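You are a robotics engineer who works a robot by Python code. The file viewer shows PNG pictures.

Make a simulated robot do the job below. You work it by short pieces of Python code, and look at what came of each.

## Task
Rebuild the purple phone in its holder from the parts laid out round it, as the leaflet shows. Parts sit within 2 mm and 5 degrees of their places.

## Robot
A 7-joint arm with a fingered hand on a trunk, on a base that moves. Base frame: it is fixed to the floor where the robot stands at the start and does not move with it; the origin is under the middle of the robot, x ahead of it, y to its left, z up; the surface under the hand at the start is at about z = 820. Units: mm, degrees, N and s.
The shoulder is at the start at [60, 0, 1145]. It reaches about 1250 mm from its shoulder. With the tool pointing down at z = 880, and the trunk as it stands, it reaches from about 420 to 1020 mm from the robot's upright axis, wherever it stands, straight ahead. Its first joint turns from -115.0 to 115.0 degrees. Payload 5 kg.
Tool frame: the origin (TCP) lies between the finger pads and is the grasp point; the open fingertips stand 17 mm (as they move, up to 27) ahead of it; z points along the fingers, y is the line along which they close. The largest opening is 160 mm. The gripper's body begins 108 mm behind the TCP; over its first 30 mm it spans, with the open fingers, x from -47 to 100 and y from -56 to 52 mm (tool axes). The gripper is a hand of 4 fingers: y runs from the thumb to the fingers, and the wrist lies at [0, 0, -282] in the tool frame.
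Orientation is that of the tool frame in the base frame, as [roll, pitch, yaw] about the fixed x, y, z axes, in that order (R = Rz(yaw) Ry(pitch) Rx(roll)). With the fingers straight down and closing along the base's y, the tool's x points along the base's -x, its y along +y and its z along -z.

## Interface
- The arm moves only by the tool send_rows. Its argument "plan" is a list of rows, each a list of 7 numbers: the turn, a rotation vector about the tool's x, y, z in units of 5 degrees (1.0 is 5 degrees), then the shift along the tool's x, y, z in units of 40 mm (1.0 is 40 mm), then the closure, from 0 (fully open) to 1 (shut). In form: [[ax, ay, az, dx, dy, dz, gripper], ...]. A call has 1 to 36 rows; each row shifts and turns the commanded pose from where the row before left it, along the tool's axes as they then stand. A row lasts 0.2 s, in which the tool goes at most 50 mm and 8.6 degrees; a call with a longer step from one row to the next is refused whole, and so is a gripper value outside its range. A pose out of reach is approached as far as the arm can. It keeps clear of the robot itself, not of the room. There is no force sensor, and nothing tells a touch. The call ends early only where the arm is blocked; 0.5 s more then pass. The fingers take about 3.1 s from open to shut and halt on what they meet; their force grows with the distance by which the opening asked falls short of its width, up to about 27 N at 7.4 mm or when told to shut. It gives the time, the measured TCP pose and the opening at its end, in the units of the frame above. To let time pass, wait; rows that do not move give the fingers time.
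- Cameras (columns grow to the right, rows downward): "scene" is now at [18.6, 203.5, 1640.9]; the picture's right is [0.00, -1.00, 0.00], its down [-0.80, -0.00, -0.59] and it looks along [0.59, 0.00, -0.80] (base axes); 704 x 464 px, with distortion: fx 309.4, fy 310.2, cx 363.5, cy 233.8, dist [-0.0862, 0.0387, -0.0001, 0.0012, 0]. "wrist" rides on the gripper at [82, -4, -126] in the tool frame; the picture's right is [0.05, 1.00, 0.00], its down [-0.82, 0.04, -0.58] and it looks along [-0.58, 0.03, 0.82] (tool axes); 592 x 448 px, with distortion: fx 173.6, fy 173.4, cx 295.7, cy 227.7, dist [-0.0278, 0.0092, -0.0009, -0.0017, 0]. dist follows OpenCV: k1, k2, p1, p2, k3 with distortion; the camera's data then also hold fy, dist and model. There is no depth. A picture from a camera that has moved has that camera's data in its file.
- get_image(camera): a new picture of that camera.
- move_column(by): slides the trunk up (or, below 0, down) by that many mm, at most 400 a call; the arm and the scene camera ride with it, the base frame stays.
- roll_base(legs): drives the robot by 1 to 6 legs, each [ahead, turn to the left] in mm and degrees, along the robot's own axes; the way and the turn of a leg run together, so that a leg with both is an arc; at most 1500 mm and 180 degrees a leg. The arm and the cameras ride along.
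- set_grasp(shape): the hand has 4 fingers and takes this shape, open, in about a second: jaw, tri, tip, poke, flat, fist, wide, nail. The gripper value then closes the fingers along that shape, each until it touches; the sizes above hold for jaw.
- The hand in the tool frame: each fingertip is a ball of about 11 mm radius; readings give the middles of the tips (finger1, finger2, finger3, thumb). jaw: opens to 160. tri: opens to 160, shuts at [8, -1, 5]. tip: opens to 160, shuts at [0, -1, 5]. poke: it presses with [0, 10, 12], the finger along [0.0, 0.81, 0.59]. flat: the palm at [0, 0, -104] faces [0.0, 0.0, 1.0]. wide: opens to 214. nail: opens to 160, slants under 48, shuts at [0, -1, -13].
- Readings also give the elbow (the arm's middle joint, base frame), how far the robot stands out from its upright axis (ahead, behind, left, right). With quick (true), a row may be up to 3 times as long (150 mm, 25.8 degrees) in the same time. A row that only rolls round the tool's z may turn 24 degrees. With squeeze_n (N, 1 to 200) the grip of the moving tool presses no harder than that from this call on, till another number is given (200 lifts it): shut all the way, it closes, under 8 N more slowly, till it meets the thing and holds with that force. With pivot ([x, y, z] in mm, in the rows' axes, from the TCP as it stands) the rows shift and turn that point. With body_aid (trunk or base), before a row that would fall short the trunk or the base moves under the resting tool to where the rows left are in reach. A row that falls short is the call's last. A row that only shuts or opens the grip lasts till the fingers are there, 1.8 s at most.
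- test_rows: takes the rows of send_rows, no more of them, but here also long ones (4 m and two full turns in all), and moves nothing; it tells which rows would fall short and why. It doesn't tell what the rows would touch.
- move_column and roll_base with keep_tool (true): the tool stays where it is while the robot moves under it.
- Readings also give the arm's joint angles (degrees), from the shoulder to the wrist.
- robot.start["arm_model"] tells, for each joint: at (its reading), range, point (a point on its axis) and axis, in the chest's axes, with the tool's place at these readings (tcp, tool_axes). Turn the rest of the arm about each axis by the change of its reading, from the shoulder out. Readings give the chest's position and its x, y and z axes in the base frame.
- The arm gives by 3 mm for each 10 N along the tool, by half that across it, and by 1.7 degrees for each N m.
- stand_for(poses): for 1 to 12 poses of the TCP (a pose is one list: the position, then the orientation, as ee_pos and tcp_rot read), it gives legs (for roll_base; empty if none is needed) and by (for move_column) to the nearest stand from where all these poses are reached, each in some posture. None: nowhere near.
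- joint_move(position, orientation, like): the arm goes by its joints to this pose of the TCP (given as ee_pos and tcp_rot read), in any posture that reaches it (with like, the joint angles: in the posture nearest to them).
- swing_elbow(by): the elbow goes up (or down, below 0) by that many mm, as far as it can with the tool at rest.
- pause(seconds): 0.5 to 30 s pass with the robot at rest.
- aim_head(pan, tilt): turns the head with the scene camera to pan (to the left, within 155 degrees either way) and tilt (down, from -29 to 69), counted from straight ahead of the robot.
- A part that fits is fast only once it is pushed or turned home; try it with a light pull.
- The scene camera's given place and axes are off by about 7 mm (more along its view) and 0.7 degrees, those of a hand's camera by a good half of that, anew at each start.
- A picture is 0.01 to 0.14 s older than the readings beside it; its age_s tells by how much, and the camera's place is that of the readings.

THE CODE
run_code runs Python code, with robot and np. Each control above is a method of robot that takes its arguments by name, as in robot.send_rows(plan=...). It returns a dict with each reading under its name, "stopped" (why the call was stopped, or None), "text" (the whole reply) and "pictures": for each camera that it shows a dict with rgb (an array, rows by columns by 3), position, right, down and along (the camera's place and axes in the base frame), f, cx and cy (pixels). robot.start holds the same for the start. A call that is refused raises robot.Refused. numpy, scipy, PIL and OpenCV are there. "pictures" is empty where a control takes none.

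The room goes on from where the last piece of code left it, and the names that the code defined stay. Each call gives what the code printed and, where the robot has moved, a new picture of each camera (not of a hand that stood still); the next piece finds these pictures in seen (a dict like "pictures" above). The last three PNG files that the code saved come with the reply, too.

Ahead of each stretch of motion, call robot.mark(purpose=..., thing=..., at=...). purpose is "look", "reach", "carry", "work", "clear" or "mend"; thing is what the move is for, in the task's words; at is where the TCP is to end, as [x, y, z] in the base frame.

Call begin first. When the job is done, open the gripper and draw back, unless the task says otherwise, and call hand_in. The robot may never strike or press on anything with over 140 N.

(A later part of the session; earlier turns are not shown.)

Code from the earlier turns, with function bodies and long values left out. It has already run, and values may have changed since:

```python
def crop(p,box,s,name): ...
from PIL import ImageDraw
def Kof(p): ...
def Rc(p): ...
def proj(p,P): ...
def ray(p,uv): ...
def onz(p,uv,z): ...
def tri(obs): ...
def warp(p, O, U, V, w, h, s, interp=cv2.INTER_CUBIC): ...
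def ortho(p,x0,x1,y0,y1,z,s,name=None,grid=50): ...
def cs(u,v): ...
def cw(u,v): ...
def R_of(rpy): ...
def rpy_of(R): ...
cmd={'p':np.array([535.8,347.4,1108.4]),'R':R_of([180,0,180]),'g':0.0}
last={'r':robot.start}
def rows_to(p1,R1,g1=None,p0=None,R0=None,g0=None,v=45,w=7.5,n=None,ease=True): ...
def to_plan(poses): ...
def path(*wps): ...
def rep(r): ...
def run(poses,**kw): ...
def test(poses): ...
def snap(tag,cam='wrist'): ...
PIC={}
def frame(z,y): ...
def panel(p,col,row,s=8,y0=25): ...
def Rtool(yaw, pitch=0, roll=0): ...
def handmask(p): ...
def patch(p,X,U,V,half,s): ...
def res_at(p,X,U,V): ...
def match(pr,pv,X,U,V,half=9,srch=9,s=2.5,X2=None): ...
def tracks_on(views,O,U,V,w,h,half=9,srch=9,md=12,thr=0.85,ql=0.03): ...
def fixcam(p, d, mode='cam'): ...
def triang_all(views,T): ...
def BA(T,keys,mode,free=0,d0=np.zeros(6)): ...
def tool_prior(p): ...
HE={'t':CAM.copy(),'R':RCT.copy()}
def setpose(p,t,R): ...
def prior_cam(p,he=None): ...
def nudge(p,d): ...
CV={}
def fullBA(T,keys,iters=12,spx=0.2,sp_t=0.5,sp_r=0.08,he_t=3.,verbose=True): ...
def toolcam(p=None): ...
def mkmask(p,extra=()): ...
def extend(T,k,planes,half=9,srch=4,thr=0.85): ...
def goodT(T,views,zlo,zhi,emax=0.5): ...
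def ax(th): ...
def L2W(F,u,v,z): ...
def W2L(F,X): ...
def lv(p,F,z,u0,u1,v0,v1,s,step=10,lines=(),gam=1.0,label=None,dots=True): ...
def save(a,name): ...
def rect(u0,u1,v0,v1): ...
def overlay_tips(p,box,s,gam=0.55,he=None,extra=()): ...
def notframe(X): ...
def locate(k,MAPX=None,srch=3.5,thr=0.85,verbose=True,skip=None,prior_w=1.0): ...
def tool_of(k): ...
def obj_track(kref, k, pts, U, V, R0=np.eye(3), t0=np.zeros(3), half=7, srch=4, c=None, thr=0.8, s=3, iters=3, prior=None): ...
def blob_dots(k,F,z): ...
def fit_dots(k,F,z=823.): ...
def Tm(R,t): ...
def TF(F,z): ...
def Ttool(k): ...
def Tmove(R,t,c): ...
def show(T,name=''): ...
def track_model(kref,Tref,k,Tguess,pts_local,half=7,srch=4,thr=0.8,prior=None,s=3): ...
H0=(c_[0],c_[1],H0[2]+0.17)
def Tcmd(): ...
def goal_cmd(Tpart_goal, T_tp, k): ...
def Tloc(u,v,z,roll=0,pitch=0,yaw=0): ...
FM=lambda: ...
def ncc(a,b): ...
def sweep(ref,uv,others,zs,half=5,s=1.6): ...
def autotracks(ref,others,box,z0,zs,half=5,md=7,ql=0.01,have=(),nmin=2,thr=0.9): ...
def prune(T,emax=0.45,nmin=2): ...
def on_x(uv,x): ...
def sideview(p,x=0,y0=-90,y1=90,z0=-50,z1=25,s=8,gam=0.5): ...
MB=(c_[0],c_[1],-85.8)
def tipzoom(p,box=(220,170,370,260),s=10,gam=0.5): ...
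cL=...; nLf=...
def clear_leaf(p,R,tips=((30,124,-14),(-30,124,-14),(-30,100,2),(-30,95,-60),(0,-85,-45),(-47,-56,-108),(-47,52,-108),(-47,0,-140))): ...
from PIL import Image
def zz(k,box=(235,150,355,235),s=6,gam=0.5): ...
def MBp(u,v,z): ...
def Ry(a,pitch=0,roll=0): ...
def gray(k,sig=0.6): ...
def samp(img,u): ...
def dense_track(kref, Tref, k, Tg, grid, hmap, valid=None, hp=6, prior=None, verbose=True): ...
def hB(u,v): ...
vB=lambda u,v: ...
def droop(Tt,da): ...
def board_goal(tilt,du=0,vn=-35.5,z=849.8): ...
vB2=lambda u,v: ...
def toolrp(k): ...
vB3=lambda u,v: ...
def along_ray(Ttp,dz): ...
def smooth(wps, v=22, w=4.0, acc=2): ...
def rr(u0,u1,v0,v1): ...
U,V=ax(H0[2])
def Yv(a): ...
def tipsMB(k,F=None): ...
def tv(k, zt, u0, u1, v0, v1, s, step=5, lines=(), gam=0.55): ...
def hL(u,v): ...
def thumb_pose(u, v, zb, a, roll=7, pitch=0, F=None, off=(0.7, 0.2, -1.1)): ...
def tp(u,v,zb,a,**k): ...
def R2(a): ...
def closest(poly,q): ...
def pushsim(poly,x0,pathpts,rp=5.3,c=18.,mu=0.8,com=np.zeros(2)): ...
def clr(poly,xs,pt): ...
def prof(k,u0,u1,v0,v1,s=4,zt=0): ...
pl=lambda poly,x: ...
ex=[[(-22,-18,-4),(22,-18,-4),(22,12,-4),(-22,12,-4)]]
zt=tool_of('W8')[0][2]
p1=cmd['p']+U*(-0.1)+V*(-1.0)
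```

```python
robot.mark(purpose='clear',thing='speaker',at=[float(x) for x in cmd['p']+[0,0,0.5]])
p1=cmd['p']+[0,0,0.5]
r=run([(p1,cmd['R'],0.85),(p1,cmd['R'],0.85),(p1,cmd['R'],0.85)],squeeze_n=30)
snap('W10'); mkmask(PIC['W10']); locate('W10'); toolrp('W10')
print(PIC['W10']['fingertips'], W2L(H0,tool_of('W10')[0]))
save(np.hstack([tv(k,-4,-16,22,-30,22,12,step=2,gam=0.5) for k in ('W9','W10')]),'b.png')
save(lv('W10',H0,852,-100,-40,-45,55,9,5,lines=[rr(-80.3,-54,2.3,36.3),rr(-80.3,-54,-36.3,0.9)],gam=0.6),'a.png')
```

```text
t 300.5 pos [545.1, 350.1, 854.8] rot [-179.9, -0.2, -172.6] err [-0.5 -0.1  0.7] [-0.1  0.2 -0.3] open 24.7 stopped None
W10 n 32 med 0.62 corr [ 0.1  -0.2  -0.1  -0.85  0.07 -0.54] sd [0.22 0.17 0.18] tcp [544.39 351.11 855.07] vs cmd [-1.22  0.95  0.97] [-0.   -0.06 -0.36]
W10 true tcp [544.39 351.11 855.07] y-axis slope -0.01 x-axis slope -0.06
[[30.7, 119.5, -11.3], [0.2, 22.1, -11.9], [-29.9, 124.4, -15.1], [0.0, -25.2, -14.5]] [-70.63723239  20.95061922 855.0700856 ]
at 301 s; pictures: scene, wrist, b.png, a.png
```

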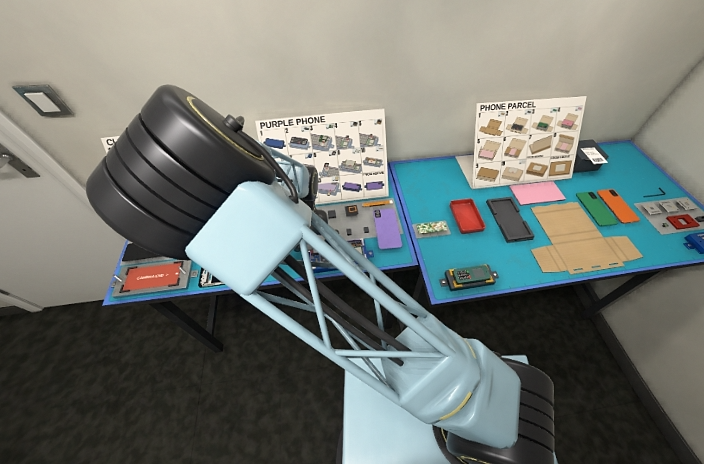

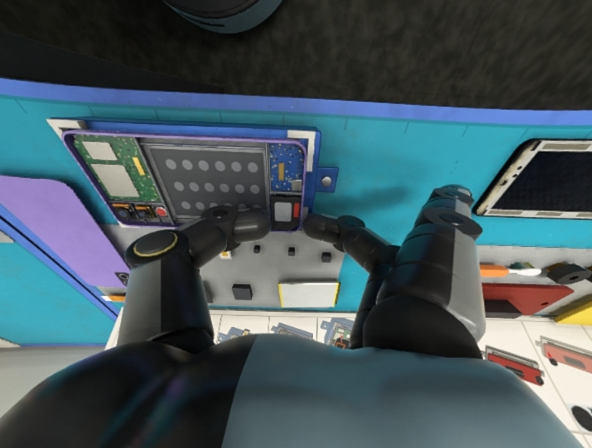

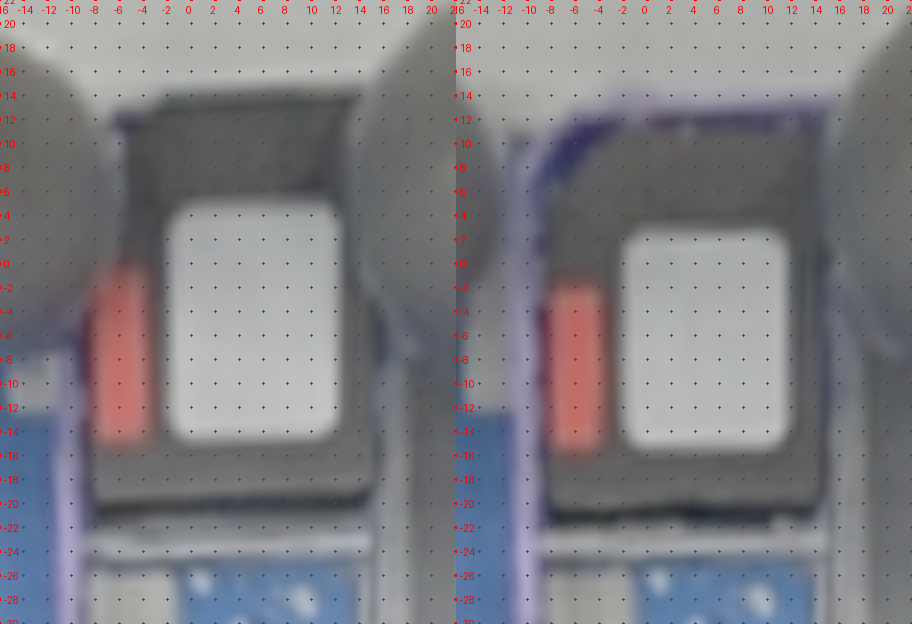

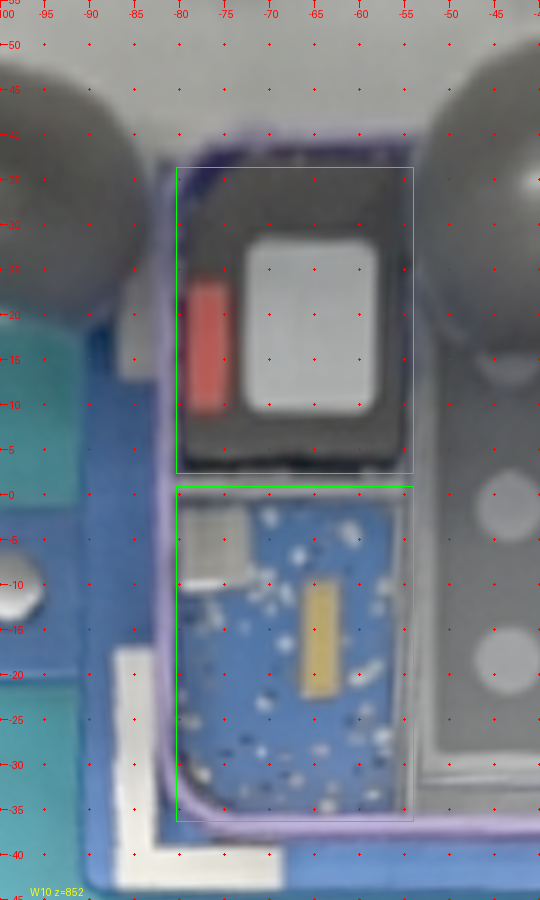

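```python
p0=cmd['p'].copy(); p1=p0+U*(-14)+V*(-1.5)
robot.mark(purpose='work',thing='speaker (press home)',at=[float(x) for x in p1+[0,0,-7]])
r=run(path(dict(p=p0+U*(-3)+[0,0,3],v=3),dict(p=p1+[0,0,2.5],v=5),dict(p=p1+[0,0,-7],v=2),dict(n=2)))
snap('W11'); mkmask(PIC['W11']); locate('W11'); toolrp('W11')
print(PIC['W11']['fingertips'], tipsMB('W11',H0))
save(lv('W11',H0,852.5,-110,-30,-45,55,9,5,lines=[rr(-80.3,-54,2.3,36.3),rr(-80.3,-54,-36.3,0.9)],gam=0.6),'a.png')
for k,p in PIC.items():
    if p.get('shape') not in ('nail',None) or (p.get('opening') or 0)>40: print(k,p.get('shape'),p.get('opening'),p.get('fingertips'),np.round(p['ee_pos'],0),np.round(p['tcp_rot']))
```

```text
53. 474. 837.] [ 179.    0. -172.]
G3b jaw 70.6 [[29.3, 45.7, 6.2], [0.1, 44.3, 6.4], [-30.2, 44.6, 7.0], [-0.6, -48.9, 4.7]] [553. 474. 837.] [ 179.    0. -172.]
G4 jaw 67.3 [[29.2, 42.7, 6.2], [-0.6, 43.9, 6.7], [-30.1, 43.9, 6.8], [-0.1, -47.7, 4.3]] [551. 472. 843.] [ 180.    0. -172.]
G5 jaw 61.8 [[30.1, 41.6, 6.1], [0.2, 40.3, 5.8], [-31.0, 39.6, 6.3], [-0.5, -43.5, 4.7]] [552. 473. 843.] [ 180.    0. -172.]
G6 jaw 69.5 [[30.5, 44.7, 6.3], [0.8, 44.8, 5.9], [-30.0, 45.3, 6.2], [0.7, -48.2, 4.1]] [464. 460. 840.] [ 180.    0. -172.]
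G7 tri 158.4 [[30.2, 88.1, 7.3], [-0.1, 88.2, 8.0], [-30.0, 121.3, -12.1], [0.0, -90.4, 6.2]] [433. 455. 851.] [ 180.    0. -173.]
G8 tri 90.7 [[29.5, 54.9, 6.4], [0.2, 55.5, 5.8], [-30.2, 124.4, -15.5], [0.5, -58.0, 4.5]] [432. 453. 834.] [ 179.   -3. -172.]
G9 tri 70.1 [[29.4, 43.6, 5.6], [0.3, 44.8, 5.7], [-29.5, 113.8, -6.6], [1.2, -49.3, 4.6]] [432. 455. 831.] [ 179.   -3. -173.]
G10 tri 69.8 [[29.4, 43.6, 5.6], [0.3, 44.8, 5.7], [-30.3, 97.4, 4.0], [1.2, -49.3, 4.6]] [432. 454. 839.] [ 179.   -3. -172.]
G11 tri 69.8 [[29.4, 43.6, 5.6], [0.3, 44.8, 5.7], [-30.3, 97.4, 4.0], [1.2, -49.3, 4.6]] [432. 454. 839.] [ 179.   -3. -172.]
H1 tri 69.8 [[29.4, 43.6, 5.6], [0.3, 44.8, 5.7], [-30.3, 97.4, 4.0], [1.2, -49.3, 4.6]] [530. 310. 869.] [179.  -1.  96.]
H2 tri 69.8 [[29.4, 43.6, 5.6], [0.3, 44.8, 5.7], [-30.3, 97.4, 4.0], [1.2, -49.3, 4.6]] [530. 309. 868.] [178.  -4.  97.]
H3 tri 69.8 [[29.4, 43.6, 5.6], [0.3, 44.8, 5.7], [-30.3, 97.4, 4.0], [1.2, -49.3, 4.6]] [529. 309. 862.] [178.  -4.  97.]
H4 tri 69.8 [[29.4, 43.6, 5.6], [0.3, 44.8, 5.7], [-30.3, 97.4, 4.0], [1.2, -49.3, 4.6]] [528. 309. 861.] [178.  -4.  97.]
H5 tri 86.2 [[30.3, 52.5, 6.1], [0.1, 54.2, 4.9], [-29.6, 119.0, -9.3], [-0.3, -56.1, 4.2]] [530. 310. 857.] [178.  -4.  97.]
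H6 tri 13.9 [[30.3, 16.5, 5.8], [-0.3, 15.3, 6.0], [-29.8, 124.6, -14.4], [0.1, -18.4, 3.6]] [535. 273. 867.] [180.  -0.  98.]
I1 tri 71.9 [[29.9, 47.2, 6.3], [0.2, 46.5, 6.0], [-29.7, 125.8, -15.2], [-0.3, -47.8, 4.4]] [613. 244. 894.] [-180.   -0. -172.]
I2 nail 158.9 [[30.1, 121.5, -12.7], [0.0, 90.1, 6.1], [-29.7, 125.8, -15.2], [0.2, -91.5, 4.0]] [613. 244. 894.] [-180.   -0. -172.]
J1 nail 56.6 [[29.9, 124.2, -13.7], [-0.3, 35.6, -8.9], [-29.7, 125.8, -15.2], [-0.7, -41.0, -6.5]] [709. 306. 863.] [ 180.   -0. -176.]
J1b nail 56.6 [[29.9, 124.2, -13.7], [-0.3, 35.6, -8.9], [-29.7, 125.8, -15.2], [-0.7, -41.0, -6.5]] [709. 306. 863.] [ 180.   -0. -176.]
J2 nail 46.1 [[30.4, 120.3, -11.4], [-0.4, 30.9, -11.8], [-29.5, 120.6, -11.9], [-0.8, -34.7, -13.9]] [711. 308. 842.] [ 180.   -0. -176.]
J3 nail 46.5 [[30.9, 125.8, -17.0], [0.2, 33.7, -11.4], [-29.3, 122.1, -12.3], [-0.8, -34.7, -13.9]] [708. 306. 827.] [ 180.   -0. -176.]
K5 nail 41.0 [[30.2, 125.2, -14.8], [-0.3, 31.6, -12.0], [-30.1, 124.1, -14.4], [0.8, -34.0, -13.9]] [695. 369. 834.] [ 175.   -0. -170.]
K6 nail 42.0 [[30.2, 125.2, -14.8], [-0.3, 31.6, -12.0], [-30.1, 124.1, -14.4], [-0.2, -35.6, -13.6]] [691. 392. 834.] [ 175.   -0. -170.]
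K7 nail 47.6 [[30.2, 125.2, -14.8], [0.0, 33.4, -12.7], [-30.1, 124.1, -14.4], [0.0, -35.7, -13.4]] [709. 318. 835.] [ 178.    0. -174.]
K8 nail 47.5 [[30.2, 125.2, -14.8], [0.0, 33.4, -12.7], [-30.1, 124.1, -14.4], [0.0, -35.7, -13.4]] [711. 307. 827.] [ 178.   -0. -173.]
S2 nail 97.1 [[30.0, 124.2, -14.2], [0.8, 60.3, 7.2], [-29.6, 124.6, -14.7], [-0.2, -62.2, 4.2]] [606. 302. 868.] [ 173.    0. -176.]
K11 nail 48.2 [[29.4, 125.3, -14.3], [0.4, 34.7, -10.7], [-29.7, 122.3, -12.2], [-0.1, -34.4, -13.7]] [712. 307. 839.] [ 178.    0. -173.]
K12 nail 48.0 [[29.8, 124.7, -14.8], [-0.2, 32.8, -12.2], [-30.1, 124.9, -14.7], [-0.3, -36.2, -13.4]] [713. 313. 825.] [ 179.   -6. -174.]
K13 nail 47.4 [[29.8, 124.7, -14.8], [-0.2, 33.5, -11.2], [-30.1, 124.9, -14.7], [0.3, -35.6, -14.3]] [712. 309. 825.] [ 179.   -6. -174.]
K14 nail 47.3 [[29.8, 124.7, -14.8], [0.3, 33.2, -12.1], [-30.1, 124.9, -14.7], [-0.3, -36.3, -14.6]] [714. 308. 825.] [ 180.   -8. -174.]
L1 tip 61.5 [[30.0, 121.1, -10.5], [-0.4, 36.5, 6.2], [-30.0, 124.3, -14.1], [0.5, -48.4, 3.9]] [705. 313. 855.] [ 180.   -0. -176.]
L2 tip 48.8 [[29.9, 121.9, -12.8], [-0.4, 34.7, 6.3], [-29.9, 123.0, -12.9], [-0.2, -37.0, 3.9]] [709. 312. 841.] [-180.   -0. -176.]
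L3 tip 41.0 [[30.0, 117.7, -9.2], [-0.9, 30.2, 6.5], [-30.2, 112.9, -4.8], [0.8, -31.8, 4.1]] [724. 312. 839.] [-180.   -0. -171.]
L4 tip 40.5 [[30.1, 112.0, -5.8], [-0.9, 30.2, 6.5], [-30.7, 110.7, -3.2], [0.6, -30.5, 3.9]] [707. 308. 841.] [-180.   -0. -171.]
L5 tip 48.4 [[30.2, 118.5, -9.6], [-0.7, 34.1, 5.7], [-29.5, 114.9, -6.6], [0.0, -36.0, 3.9]] [706. 308. 840.] [-180.   -0. -175.]
M1 tip 37.9 [[30.0, 123.6, -14.6], [0.0, 28.9, 6.7], [-29.8, 125.2, -14.9], [-0.2, -32.1, 4.5]] [709. 307. 840.] [-180.   -0. -175.]
M2 tip 52.3 [[30.0, 123.6, -14.6], [0.3, 37.3, 5.3], [-29.8, 125.2, -14.9], [-0.3, -39.0, 4.8]] [692. 311. 846.] [-180.   -0. -159.]
M3 tip 5.3 [[29.7, 125.7, -14.8], [-0.3, 12.8, 5.3], [-29.9, 124.6, -15.5], [0.2, -14.7, 4.3]] [663. 306. 843.] [ 180.   -0. -176.]
M4 tip 49.4 [[29.7, 125.7, -14.8], [0.4, 35.7, 6.0], [-29.9, 124.6, -15.5], [0.1, -38.3, 3.7]] [700. 313. 842.] [ 180.   -0. -173.]
M5 tip 40.8 [[29.9, 114.9, -7.5], [0.3, 29.8, 6.2], [-29.0, 118.1, -9.0], [0.3, -32.6, 4.3]] [703. 314. 840.] [-180.   -0. -172.]
M6 tip 40.6 [[29.9, 114.9, -7.5], [-0.1, 31.0, 6.1], [-29.0, 118.1, -9.0], [0.3, -32.6, 4.3]] [702. 313. 852.] [ 180.   -0. -172.]
M7 tip 40.6 [[29.9, 114.9, -7.5], [-0.1, 31.0, 6.1], [-29.0, 118.1, -9.0], [0.3, -32.6, 4.3]] [702. 313. 852.] [ 180.   -0. -172.]
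M8 tip 38.1 [[29.4, 122.2, -12.9], [0.2, 29.4, 6.3], [-29.2, 124.5, -14.9], [-0.2, -32.9, 3.7]] [546. 223. 882.] [-180.   -7. -170.]
N1 nail 45.4 [[29.7, 121.7, -11.7], [0.2, 28.6, -13.1], [-30.4, 121.0, -11.3], [-0.5, -35.0, -11.9]] [669. 293. 835.] [-179.    0.  179.]
N2 nail 47.9 [[30.3, 124.7, -14.4], [-0.5, 32.9, -12.5], [-30.5, 128.7, -20.0], [0.2, -35.9, -13.7]] [670. 298. 823.] [180.   0. 179.]
N3 nail 47.9 [[30.3, 124.7, -14.4], [-0.5, 32.9, -12.5], [-30.2, 127.9, -17.7], [0.2, -35.9, -13.7]] [671. 297. 823.] [180.   1. 179.]
N4 nail 47.9 [[30.3, 124.7, -14.4], [-0.5, 32.9, -12.5], [-29.8, 126.6, -16.2], [0.2, -35.9, -13.7]] [671. 297. 824.] [-180.    6.  179.]
N11 nail 48.5 [[30.2, 124.9, -15.4], [0.1, 35.1, -11.4], [-30.0, 121.5, -12.8], [0.2, -36.8, -14.3]] [535. 224. 856.] [ 180.    4. -172.]
R5 poke 0.3 [[29.6, 12.0, -34.8], [-0.1, 13.8, -36.5], [-30.5, 12.6, -35.5], [-0.1, 6.0, 3.2]] [634. 220. 870.] [-180.   -0. -172.]
R6 nail 159.3 [[30.0, 116.7, -9.3], [0.2, 88.3, 7.1], [-29.8, 118.8, -10.2], [0.4, -85.5, 7.4]] [634. 220. 870.] [-180.   -0. -172.]
R7 nail 159.0 [[29.8, 124.4, -15.0], [1.0, 90.3, 6.3], [-30.3, 124.8, -15.5], [0.2, -93.2, 4.5]] [616. 312. 860.] [ 173.   -0. -166.]
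R8 nail 159.0 [[29.8, 124.4, -15.0], [1.0, 90.3, 6.3], [-30.3, 124.8, -15.5], [-0.4, -91.4, 4.6]] [646. 313. 848.] [ 173.    0. -166.]
S3 nail 159.5 [[30.0, 124.2, -14.2], [0.2, 91.0, 7.2], [-29.6, 124.6, -14.7], [0.0, -91.5, 3.9]] [646. 316. 849.] [ 173.    0. -176.]
S4 nail 160.1 [[30.0, 124.2, -14.2], [0.2, 91.0, 7.2], [-29.6, 124.6, -14.7], [0.7, -92.0, 5.9]] [632. 330. 849.] [ 173.    0. -154.]
V9 nail 107.0 [[29.7, 124.1, -14.9], [-0.4, 67.8, 5.5], [-29.9, 124.7, -15.2], [0.0, -68.8, 3.8]] [493. 434. 878.] [ 177.    0. -172.]
V10 nail 159.4 [[29.7, 124.1, -14.9], [0.1, 89.5, 5.7], [-29.9, 124.7, -15.2], [-0.4, -92.3, 3.9]] [493. 434. 878.] [ 177.    0. -172.]
V11 nail 158.9 [[29.7, 124.1, -14.9], [0.1, 89.5, 5.7], [-29.9, 124.7, -15.2], [0.1, -93.9, 3.3]] [494. 434. 868.] [ 178.   -0. -172.]
W1 nail 158.7 [[29.7, 124.1, -14.9], [0.1, 89.5, 5.7], [-29.9, 124.7, -15.2], [-0.1, -91.7, 4.6]] [644. 263. 863.] [ 173.    0. -162.]
W2 nail 158.9 [[29.7, 124.1, -14.9], [0.1, 89.5, 5.7], [-29.9, 124.7, -15.2], [-0.1, -91.7, 4.6]] [644. 278. 848.] [ 173.    0. -162.]
W3 nail 159.4 [[29.7, 124.1, -14.9], [0.1, 89.5, 5.7], [-29.9, 124.7, -15.2], [0.1, -92.8, 3.4]] [645. 300. 848.] [ 173.    0. -162.]
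at 304 s; pictures: scene, wrist, a.png
```

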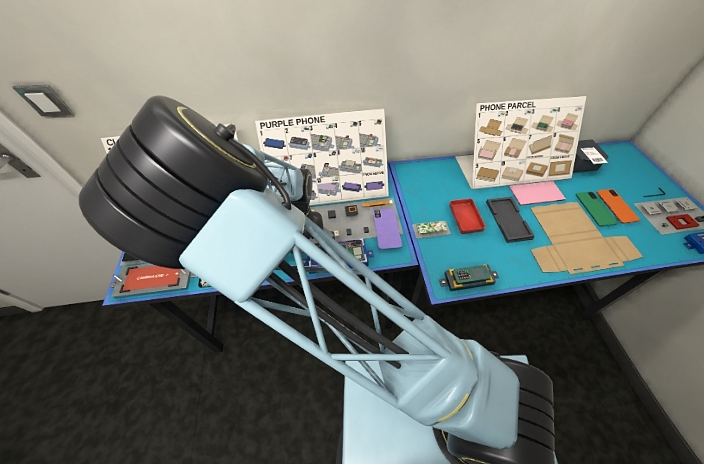

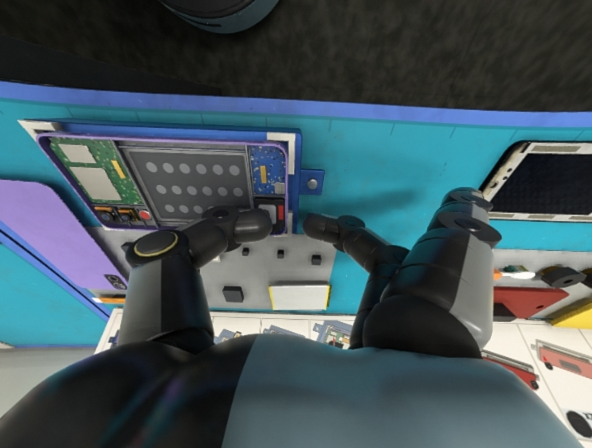

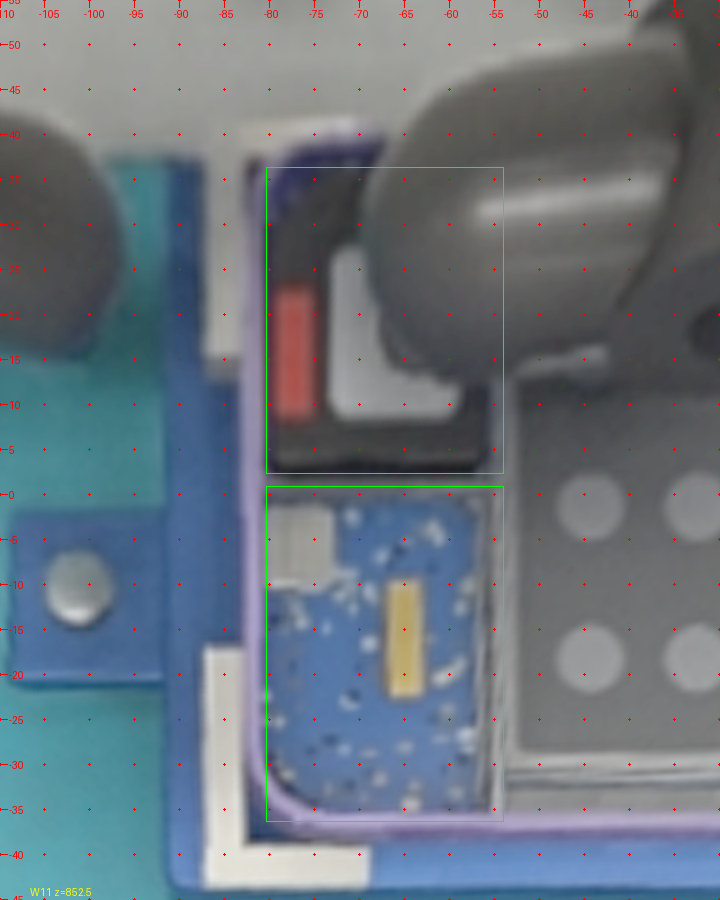

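```python
print(last['r']['ee_pos'],cmd['p'],PIC['W11']['fingertips'], tipsMB('W11',H0)); toolrp('W11')
for k,p in PIC.items():
    if p.get('shape') in ('jaw',None) or k[0] in 'ABCDEF': print(k,p.get('shape'),p.get('opening'),p.get('fingertips'),np.round(p['ee_pos'],0) if 'ee_pos' in p else None)
def side(k,s=8,y0=-80,y1=80,z0=-45,z1=35,x=0,gam=0.45):
    tc=setpose(PIC[k],HE['t'],HE['R'])
    a=warp(tc,np.array([x,y1,z0],float),np.array([0,-1.,0]),np.array([0,0,1.]),y1-y0,z1-z0,s)
    a=(255*(a/255.)**gam).astype(np.uint8); im=Image.fromarray(a); d=ImageDraw.Draw(im)
    for y in range(int(np.ceil(y0/10)*10),y1+1,10):
        d.text(((y1-y)*s-6,2),str(y),fill='red')
        for z in range(int(np.ceil(z0/10)*10),z1+1,10): X,Y=(y1-y)*s,(z-z0)*s; d.line([(X-1,Y),(X+1,Y)],fill='red'); d.line([(X,Y-1),(X,Y+1)],fill='red')
    for z in range(int(np.ceil(z0/10)*10),z1+1,10): d.text((2,(z-z0)*s-5),str(z),fill='red')
    d.text((40,20),k,fill='yellow')
    return np.array(im)
save(np.vstack([side('H5',7,z0=-40,z1=35),side('S2',7,z0=-40,z1=35)]),'a.png')
save(np.vstack([side('I1',7,z0=-40,z1=35),side('J1',7,z0=-40,z1=35)]),'b.png')
```

```text
[541.3, 363.4, 850.3] [542.08820969 363.79266831 847.1       ] [[29.9, 125.2, -14.0], [0.2, 22.1, -11.9], [-29.9, 124.4, -15.1], [0.3, -24.1, -14.7]] [array([-209.8,   -7.9,  864.6]), array([-106.1,   20. ,  863.1]), array([-207.9,   51.9,  865.9]), array([-60. ,  19.1, 866.1])]
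W11 true tcp [541.34 364.16 851.25] y-axis slope -0.26 x-axis slope -0.14
W0 None None [[30.1, 90.4, 7.2], [0.0, 90.0, 7.0], [-30.1, 89.4, 7.3], [0.7, -91.9, 4.4]] [ 534.  348. 1108.]
A jaw 160.1 [[29.7, 90.4, 5.9], [0.2, 90.1, 5.2], [-30.6, 89.5, 6.1], [0.7, -91.9, 4.4]] [ 820.  315. 1070.]
SA jaw 160.1 [[29.7, 90.4, 5.9], [0.2, 90.1, 5.2], [-30.6, 89.5, 6.1], [0.7, -91.9, 4.4]] [ 820.  315. 1070.]
B jaw 160.1 [[29.7, 90.4, 5.9], [0.2, 90.1, 5.2], [-30.6, 89.5, 6.1], [0.7, -91.9, 4.4]] [776. 349. 969.]
C jaw 160.1 [[29.7, 90.4, 5.9], [0.2, 90.1, 5.2], [-30.6, 89.5, 6.1], [0.7, -91.9, 4.4]] [685. 239. 901.]
D jaw 160.1 [[29.7, 90.4, 5.9], [0.2, 90.1, 5.2], [-30.6, 89.5, 6.1], [0.7, -91.9, 4.4]] [654. 382. 883.]
E jaw 99.0 [[30.6, 58.2, 6.6], [0.6, 57.7, 5.9], [-29.5, 58.4, 6.0], [1.2, -62.1, 5.0]] [581. 478. 884.]
F1 jaw 88.0 [[30.0, 53.5, 6.9], [-0.3, 53.4, 5.6], [-30.2, 53.7, 6.3], [-0.2, -57.0, 3.8]] [579. 487. 840.]
F2 jaw 88.0 [[30.0, 53.5, 6.9], [-0.3, 53.4, 5.6], [-30.2, 53.7, 6.3], [-0.2, -57.0, 3.8]] [579. 487. 840.]
F3 jaw 87.5 [[30.6, 55.5, 5.6], [-0.3, 53.4, 5.6], [-30.2, 53.7, 6.3], [-0.2, -57.0, 3.8]] [551. 474. 840.]
G jaw 53.3 [[30.0, 37.2, 7.7], [0.1, 38.6, 7.6], [-30.2, 39.2, 6.1], [0.5, -39.0, 3.6]] [552. 468. 883.]
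F4 jaw 85.9 [[30.0, 53.7, 6.0], [0.6, 54.6, 5.6], [-29.9, 52.8, 6.8], [0.0, -55.6, 4.7]] [553. 472. 837.]
G2 jaw 60.8 [[29.5, 42.2, 5.9], [0.7, 41.1, 6.4], [-30.3, 41.1, 6.2], [0.0, -43.4, 3.9]] [553. 473. 852.]
F5 jaw 80.8 [[31.2, 51.3, 6.0], [-1.0, 50.9, 5.8], [-30.2, 50.8, 5.9], [0.3, -52.8, 4.3]] [553. 473. 837.]
F6 jaw 74.1 [[30.3, 46.7, 5.9], [0.8, 46.9, 5.7], [-30.1, 45.9, 6.2], [-0.5, -50.5, 3.9]] [553. 473. 837.]
G3 jaw 70.6 [[29.3, 45.7, 6.2], [0.1, 44.3, 6.4], [-30.2, 44.6, 7.0], [-0.6, -48.9, 4.7]] [553. 474. 837.]
G3b jaw 70.6 [[29.3, 45.7, 6.2], [0.1, 44.3, 6.4], [-30.2, 44.6, 7.0], [-0.6, -48.9, 4.7]] [553. 474. 837.]
G4 jaw 67.3 [[29.2, 42.7, 6.2], [-0.6, 43.9, 6.7], [-30.1, 43.9, 6.8], [-0.1, -47.7, 4.3]] [551. 472. 843.]
G5 jaw 61.8 [[30.1, 41.6, 6.1], [0.2, 40.3, 5.8], [-31.0, 39.6, 6.3], [-0.5, -43.5, 4.7]] [552. 473. 843.]
G6 jaw 69.5 [[30.5, 44.7, 6.3], [0.8, 44.8, 5.9], [-30.0, 45.3, 6.2], [0.7, -48.2, 4.1]] [464. 460. 840.]
at 304 s; pictures: a.png, b.png
```

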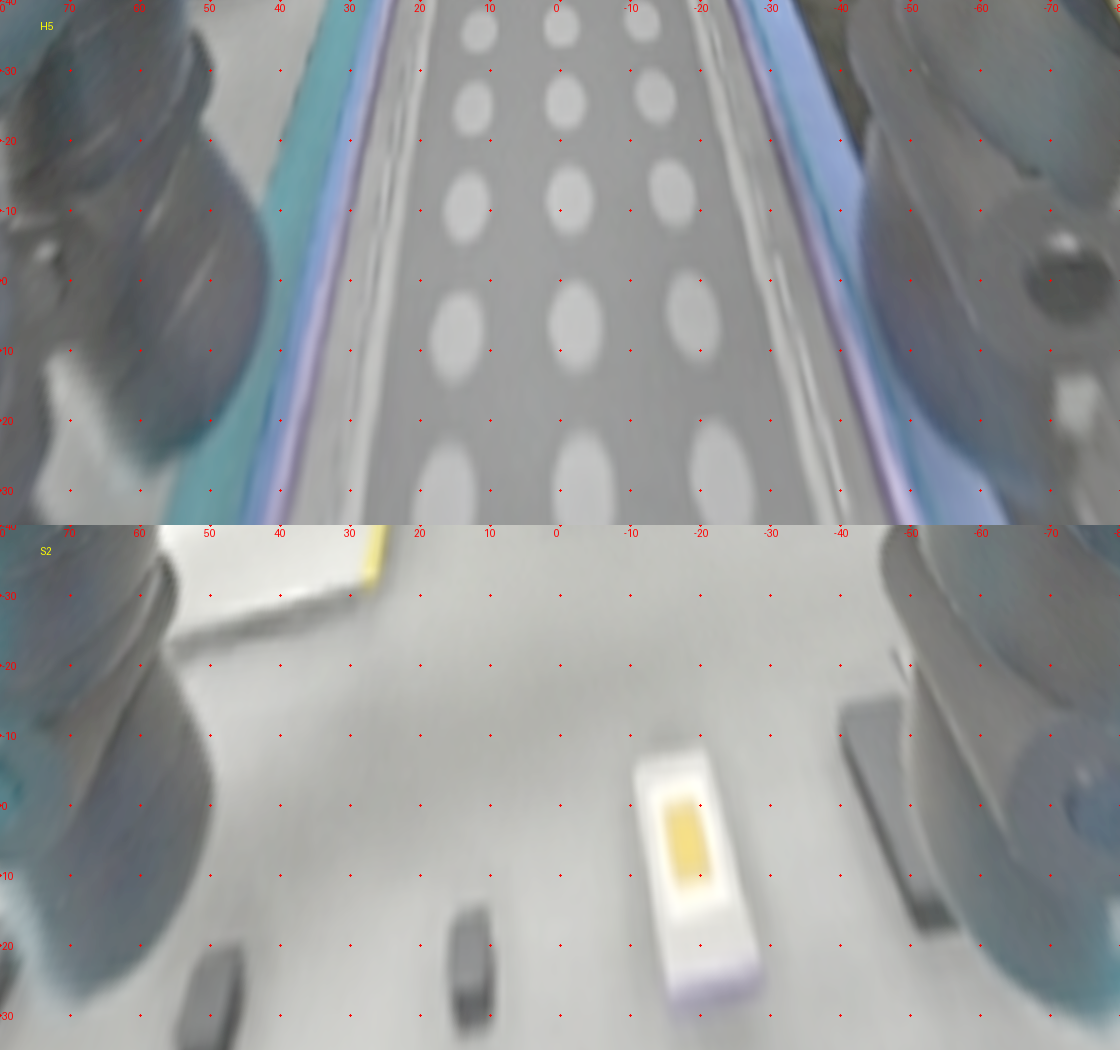

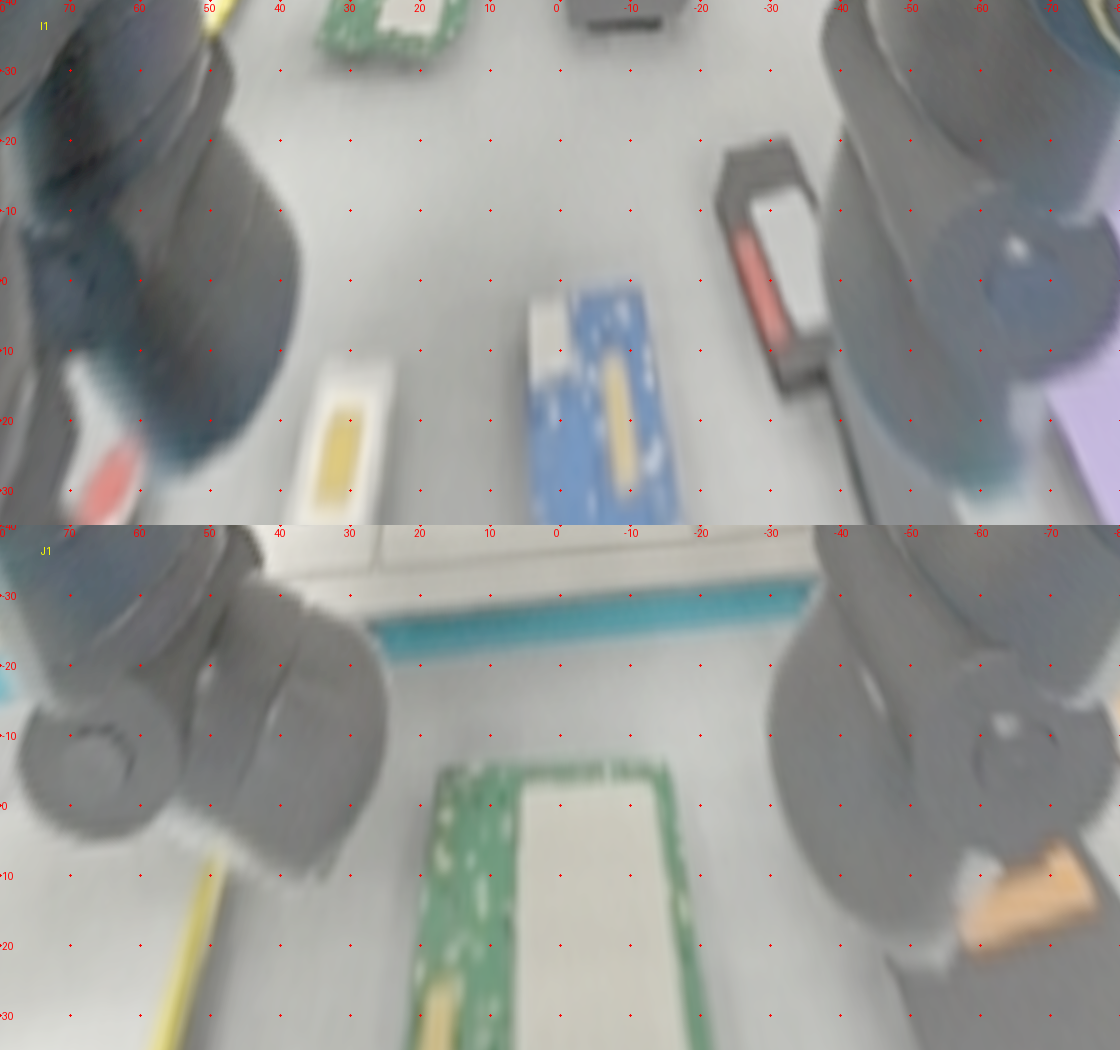

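```python
save(np.vstack([lv(k,H0,z,-65,45,-42,42,7,10,gam=0.7) for k,z in (('I2',847.6),('W3',847.6))]),'a.png')
save(np.vstack([np.hstack([lv(k,H0,z,-65,45,-42,42,6,10,gam=0.7) for k,z in (('I2',851.5),('W3',851.5))]),np.hstack([lv(k,H0,z,-65,45,-42,42,6,10,gam=0.7) for k,z in (('W8',851.5),('V10',851.5))])]),'b.png')
save(np.vstack([np.hstack([lv(k,MB,834.3,-160,-40,-70,40,5.5,10,gam=1.0) for k in ks]) for ks in (('D','W11'),('W1','V10'))]),'c.png')
```

```text
at 304 s; pictures: a.png, b.png, c.png
```

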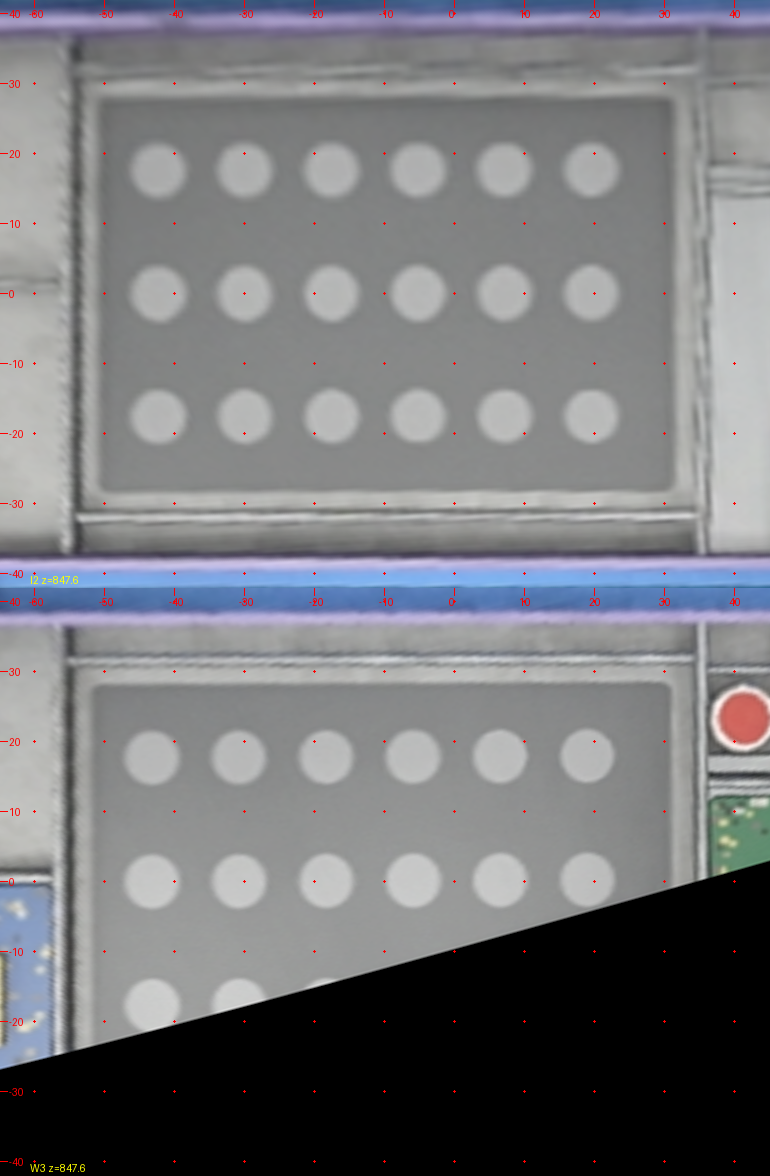

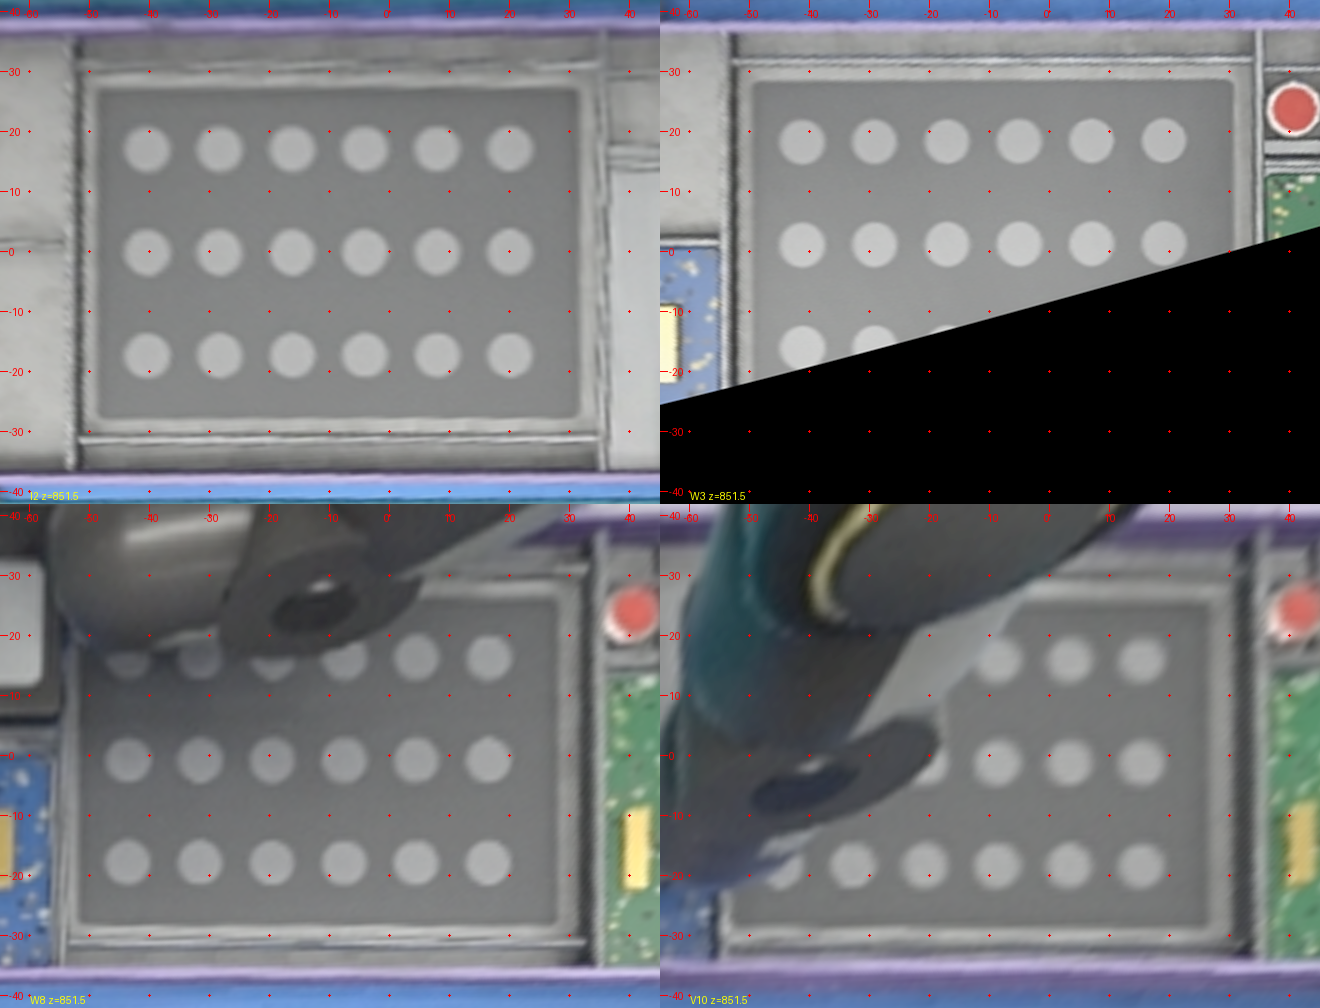

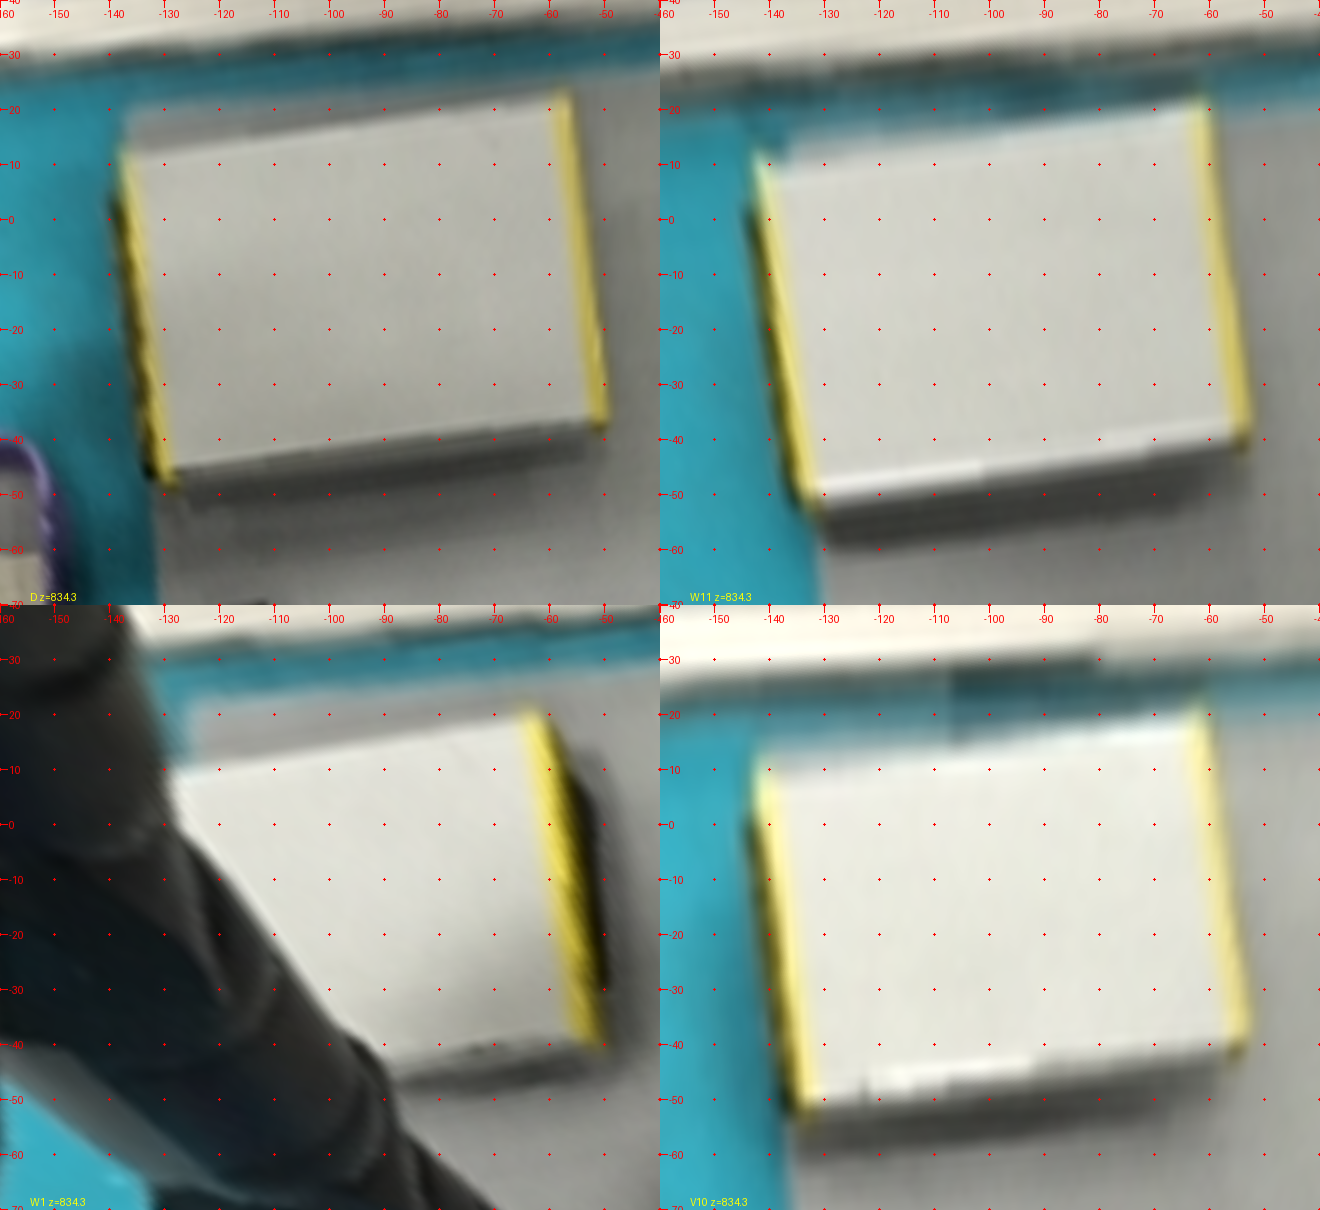

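```python
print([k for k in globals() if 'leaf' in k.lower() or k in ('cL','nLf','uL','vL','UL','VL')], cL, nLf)
uLf=np.cross([0,0,1.],nLf); uLf/=np.linalg.norm(uLf); vLf=np.cross(nLf,uLf); print(uLf,vLf)
def leafv(k,u0,u1,v0,v1,s,gam=1.3):
    a=warp(CV[k],cL+uLf*u0+vLf*v1,uLf,-vLf,u1-u0,v1-v0,s); return (255*(a/255.)**gam).astype(np.uint8)
save(np.vstack([leafv(k,-230,230,-150,150,2.4) for k in ('A','B')]),'a.png')
save(np.vstack([leafv(k,-230,230,-150,150,2.4) for k in ('C','D')]),'b.png')
```

```text
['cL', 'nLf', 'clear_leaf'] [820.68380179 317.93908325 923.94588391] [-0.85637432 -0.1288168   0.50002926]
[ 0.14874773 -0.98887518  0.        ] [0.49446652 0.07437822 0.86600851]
at 304 s; pictures: a.png, b.png
```

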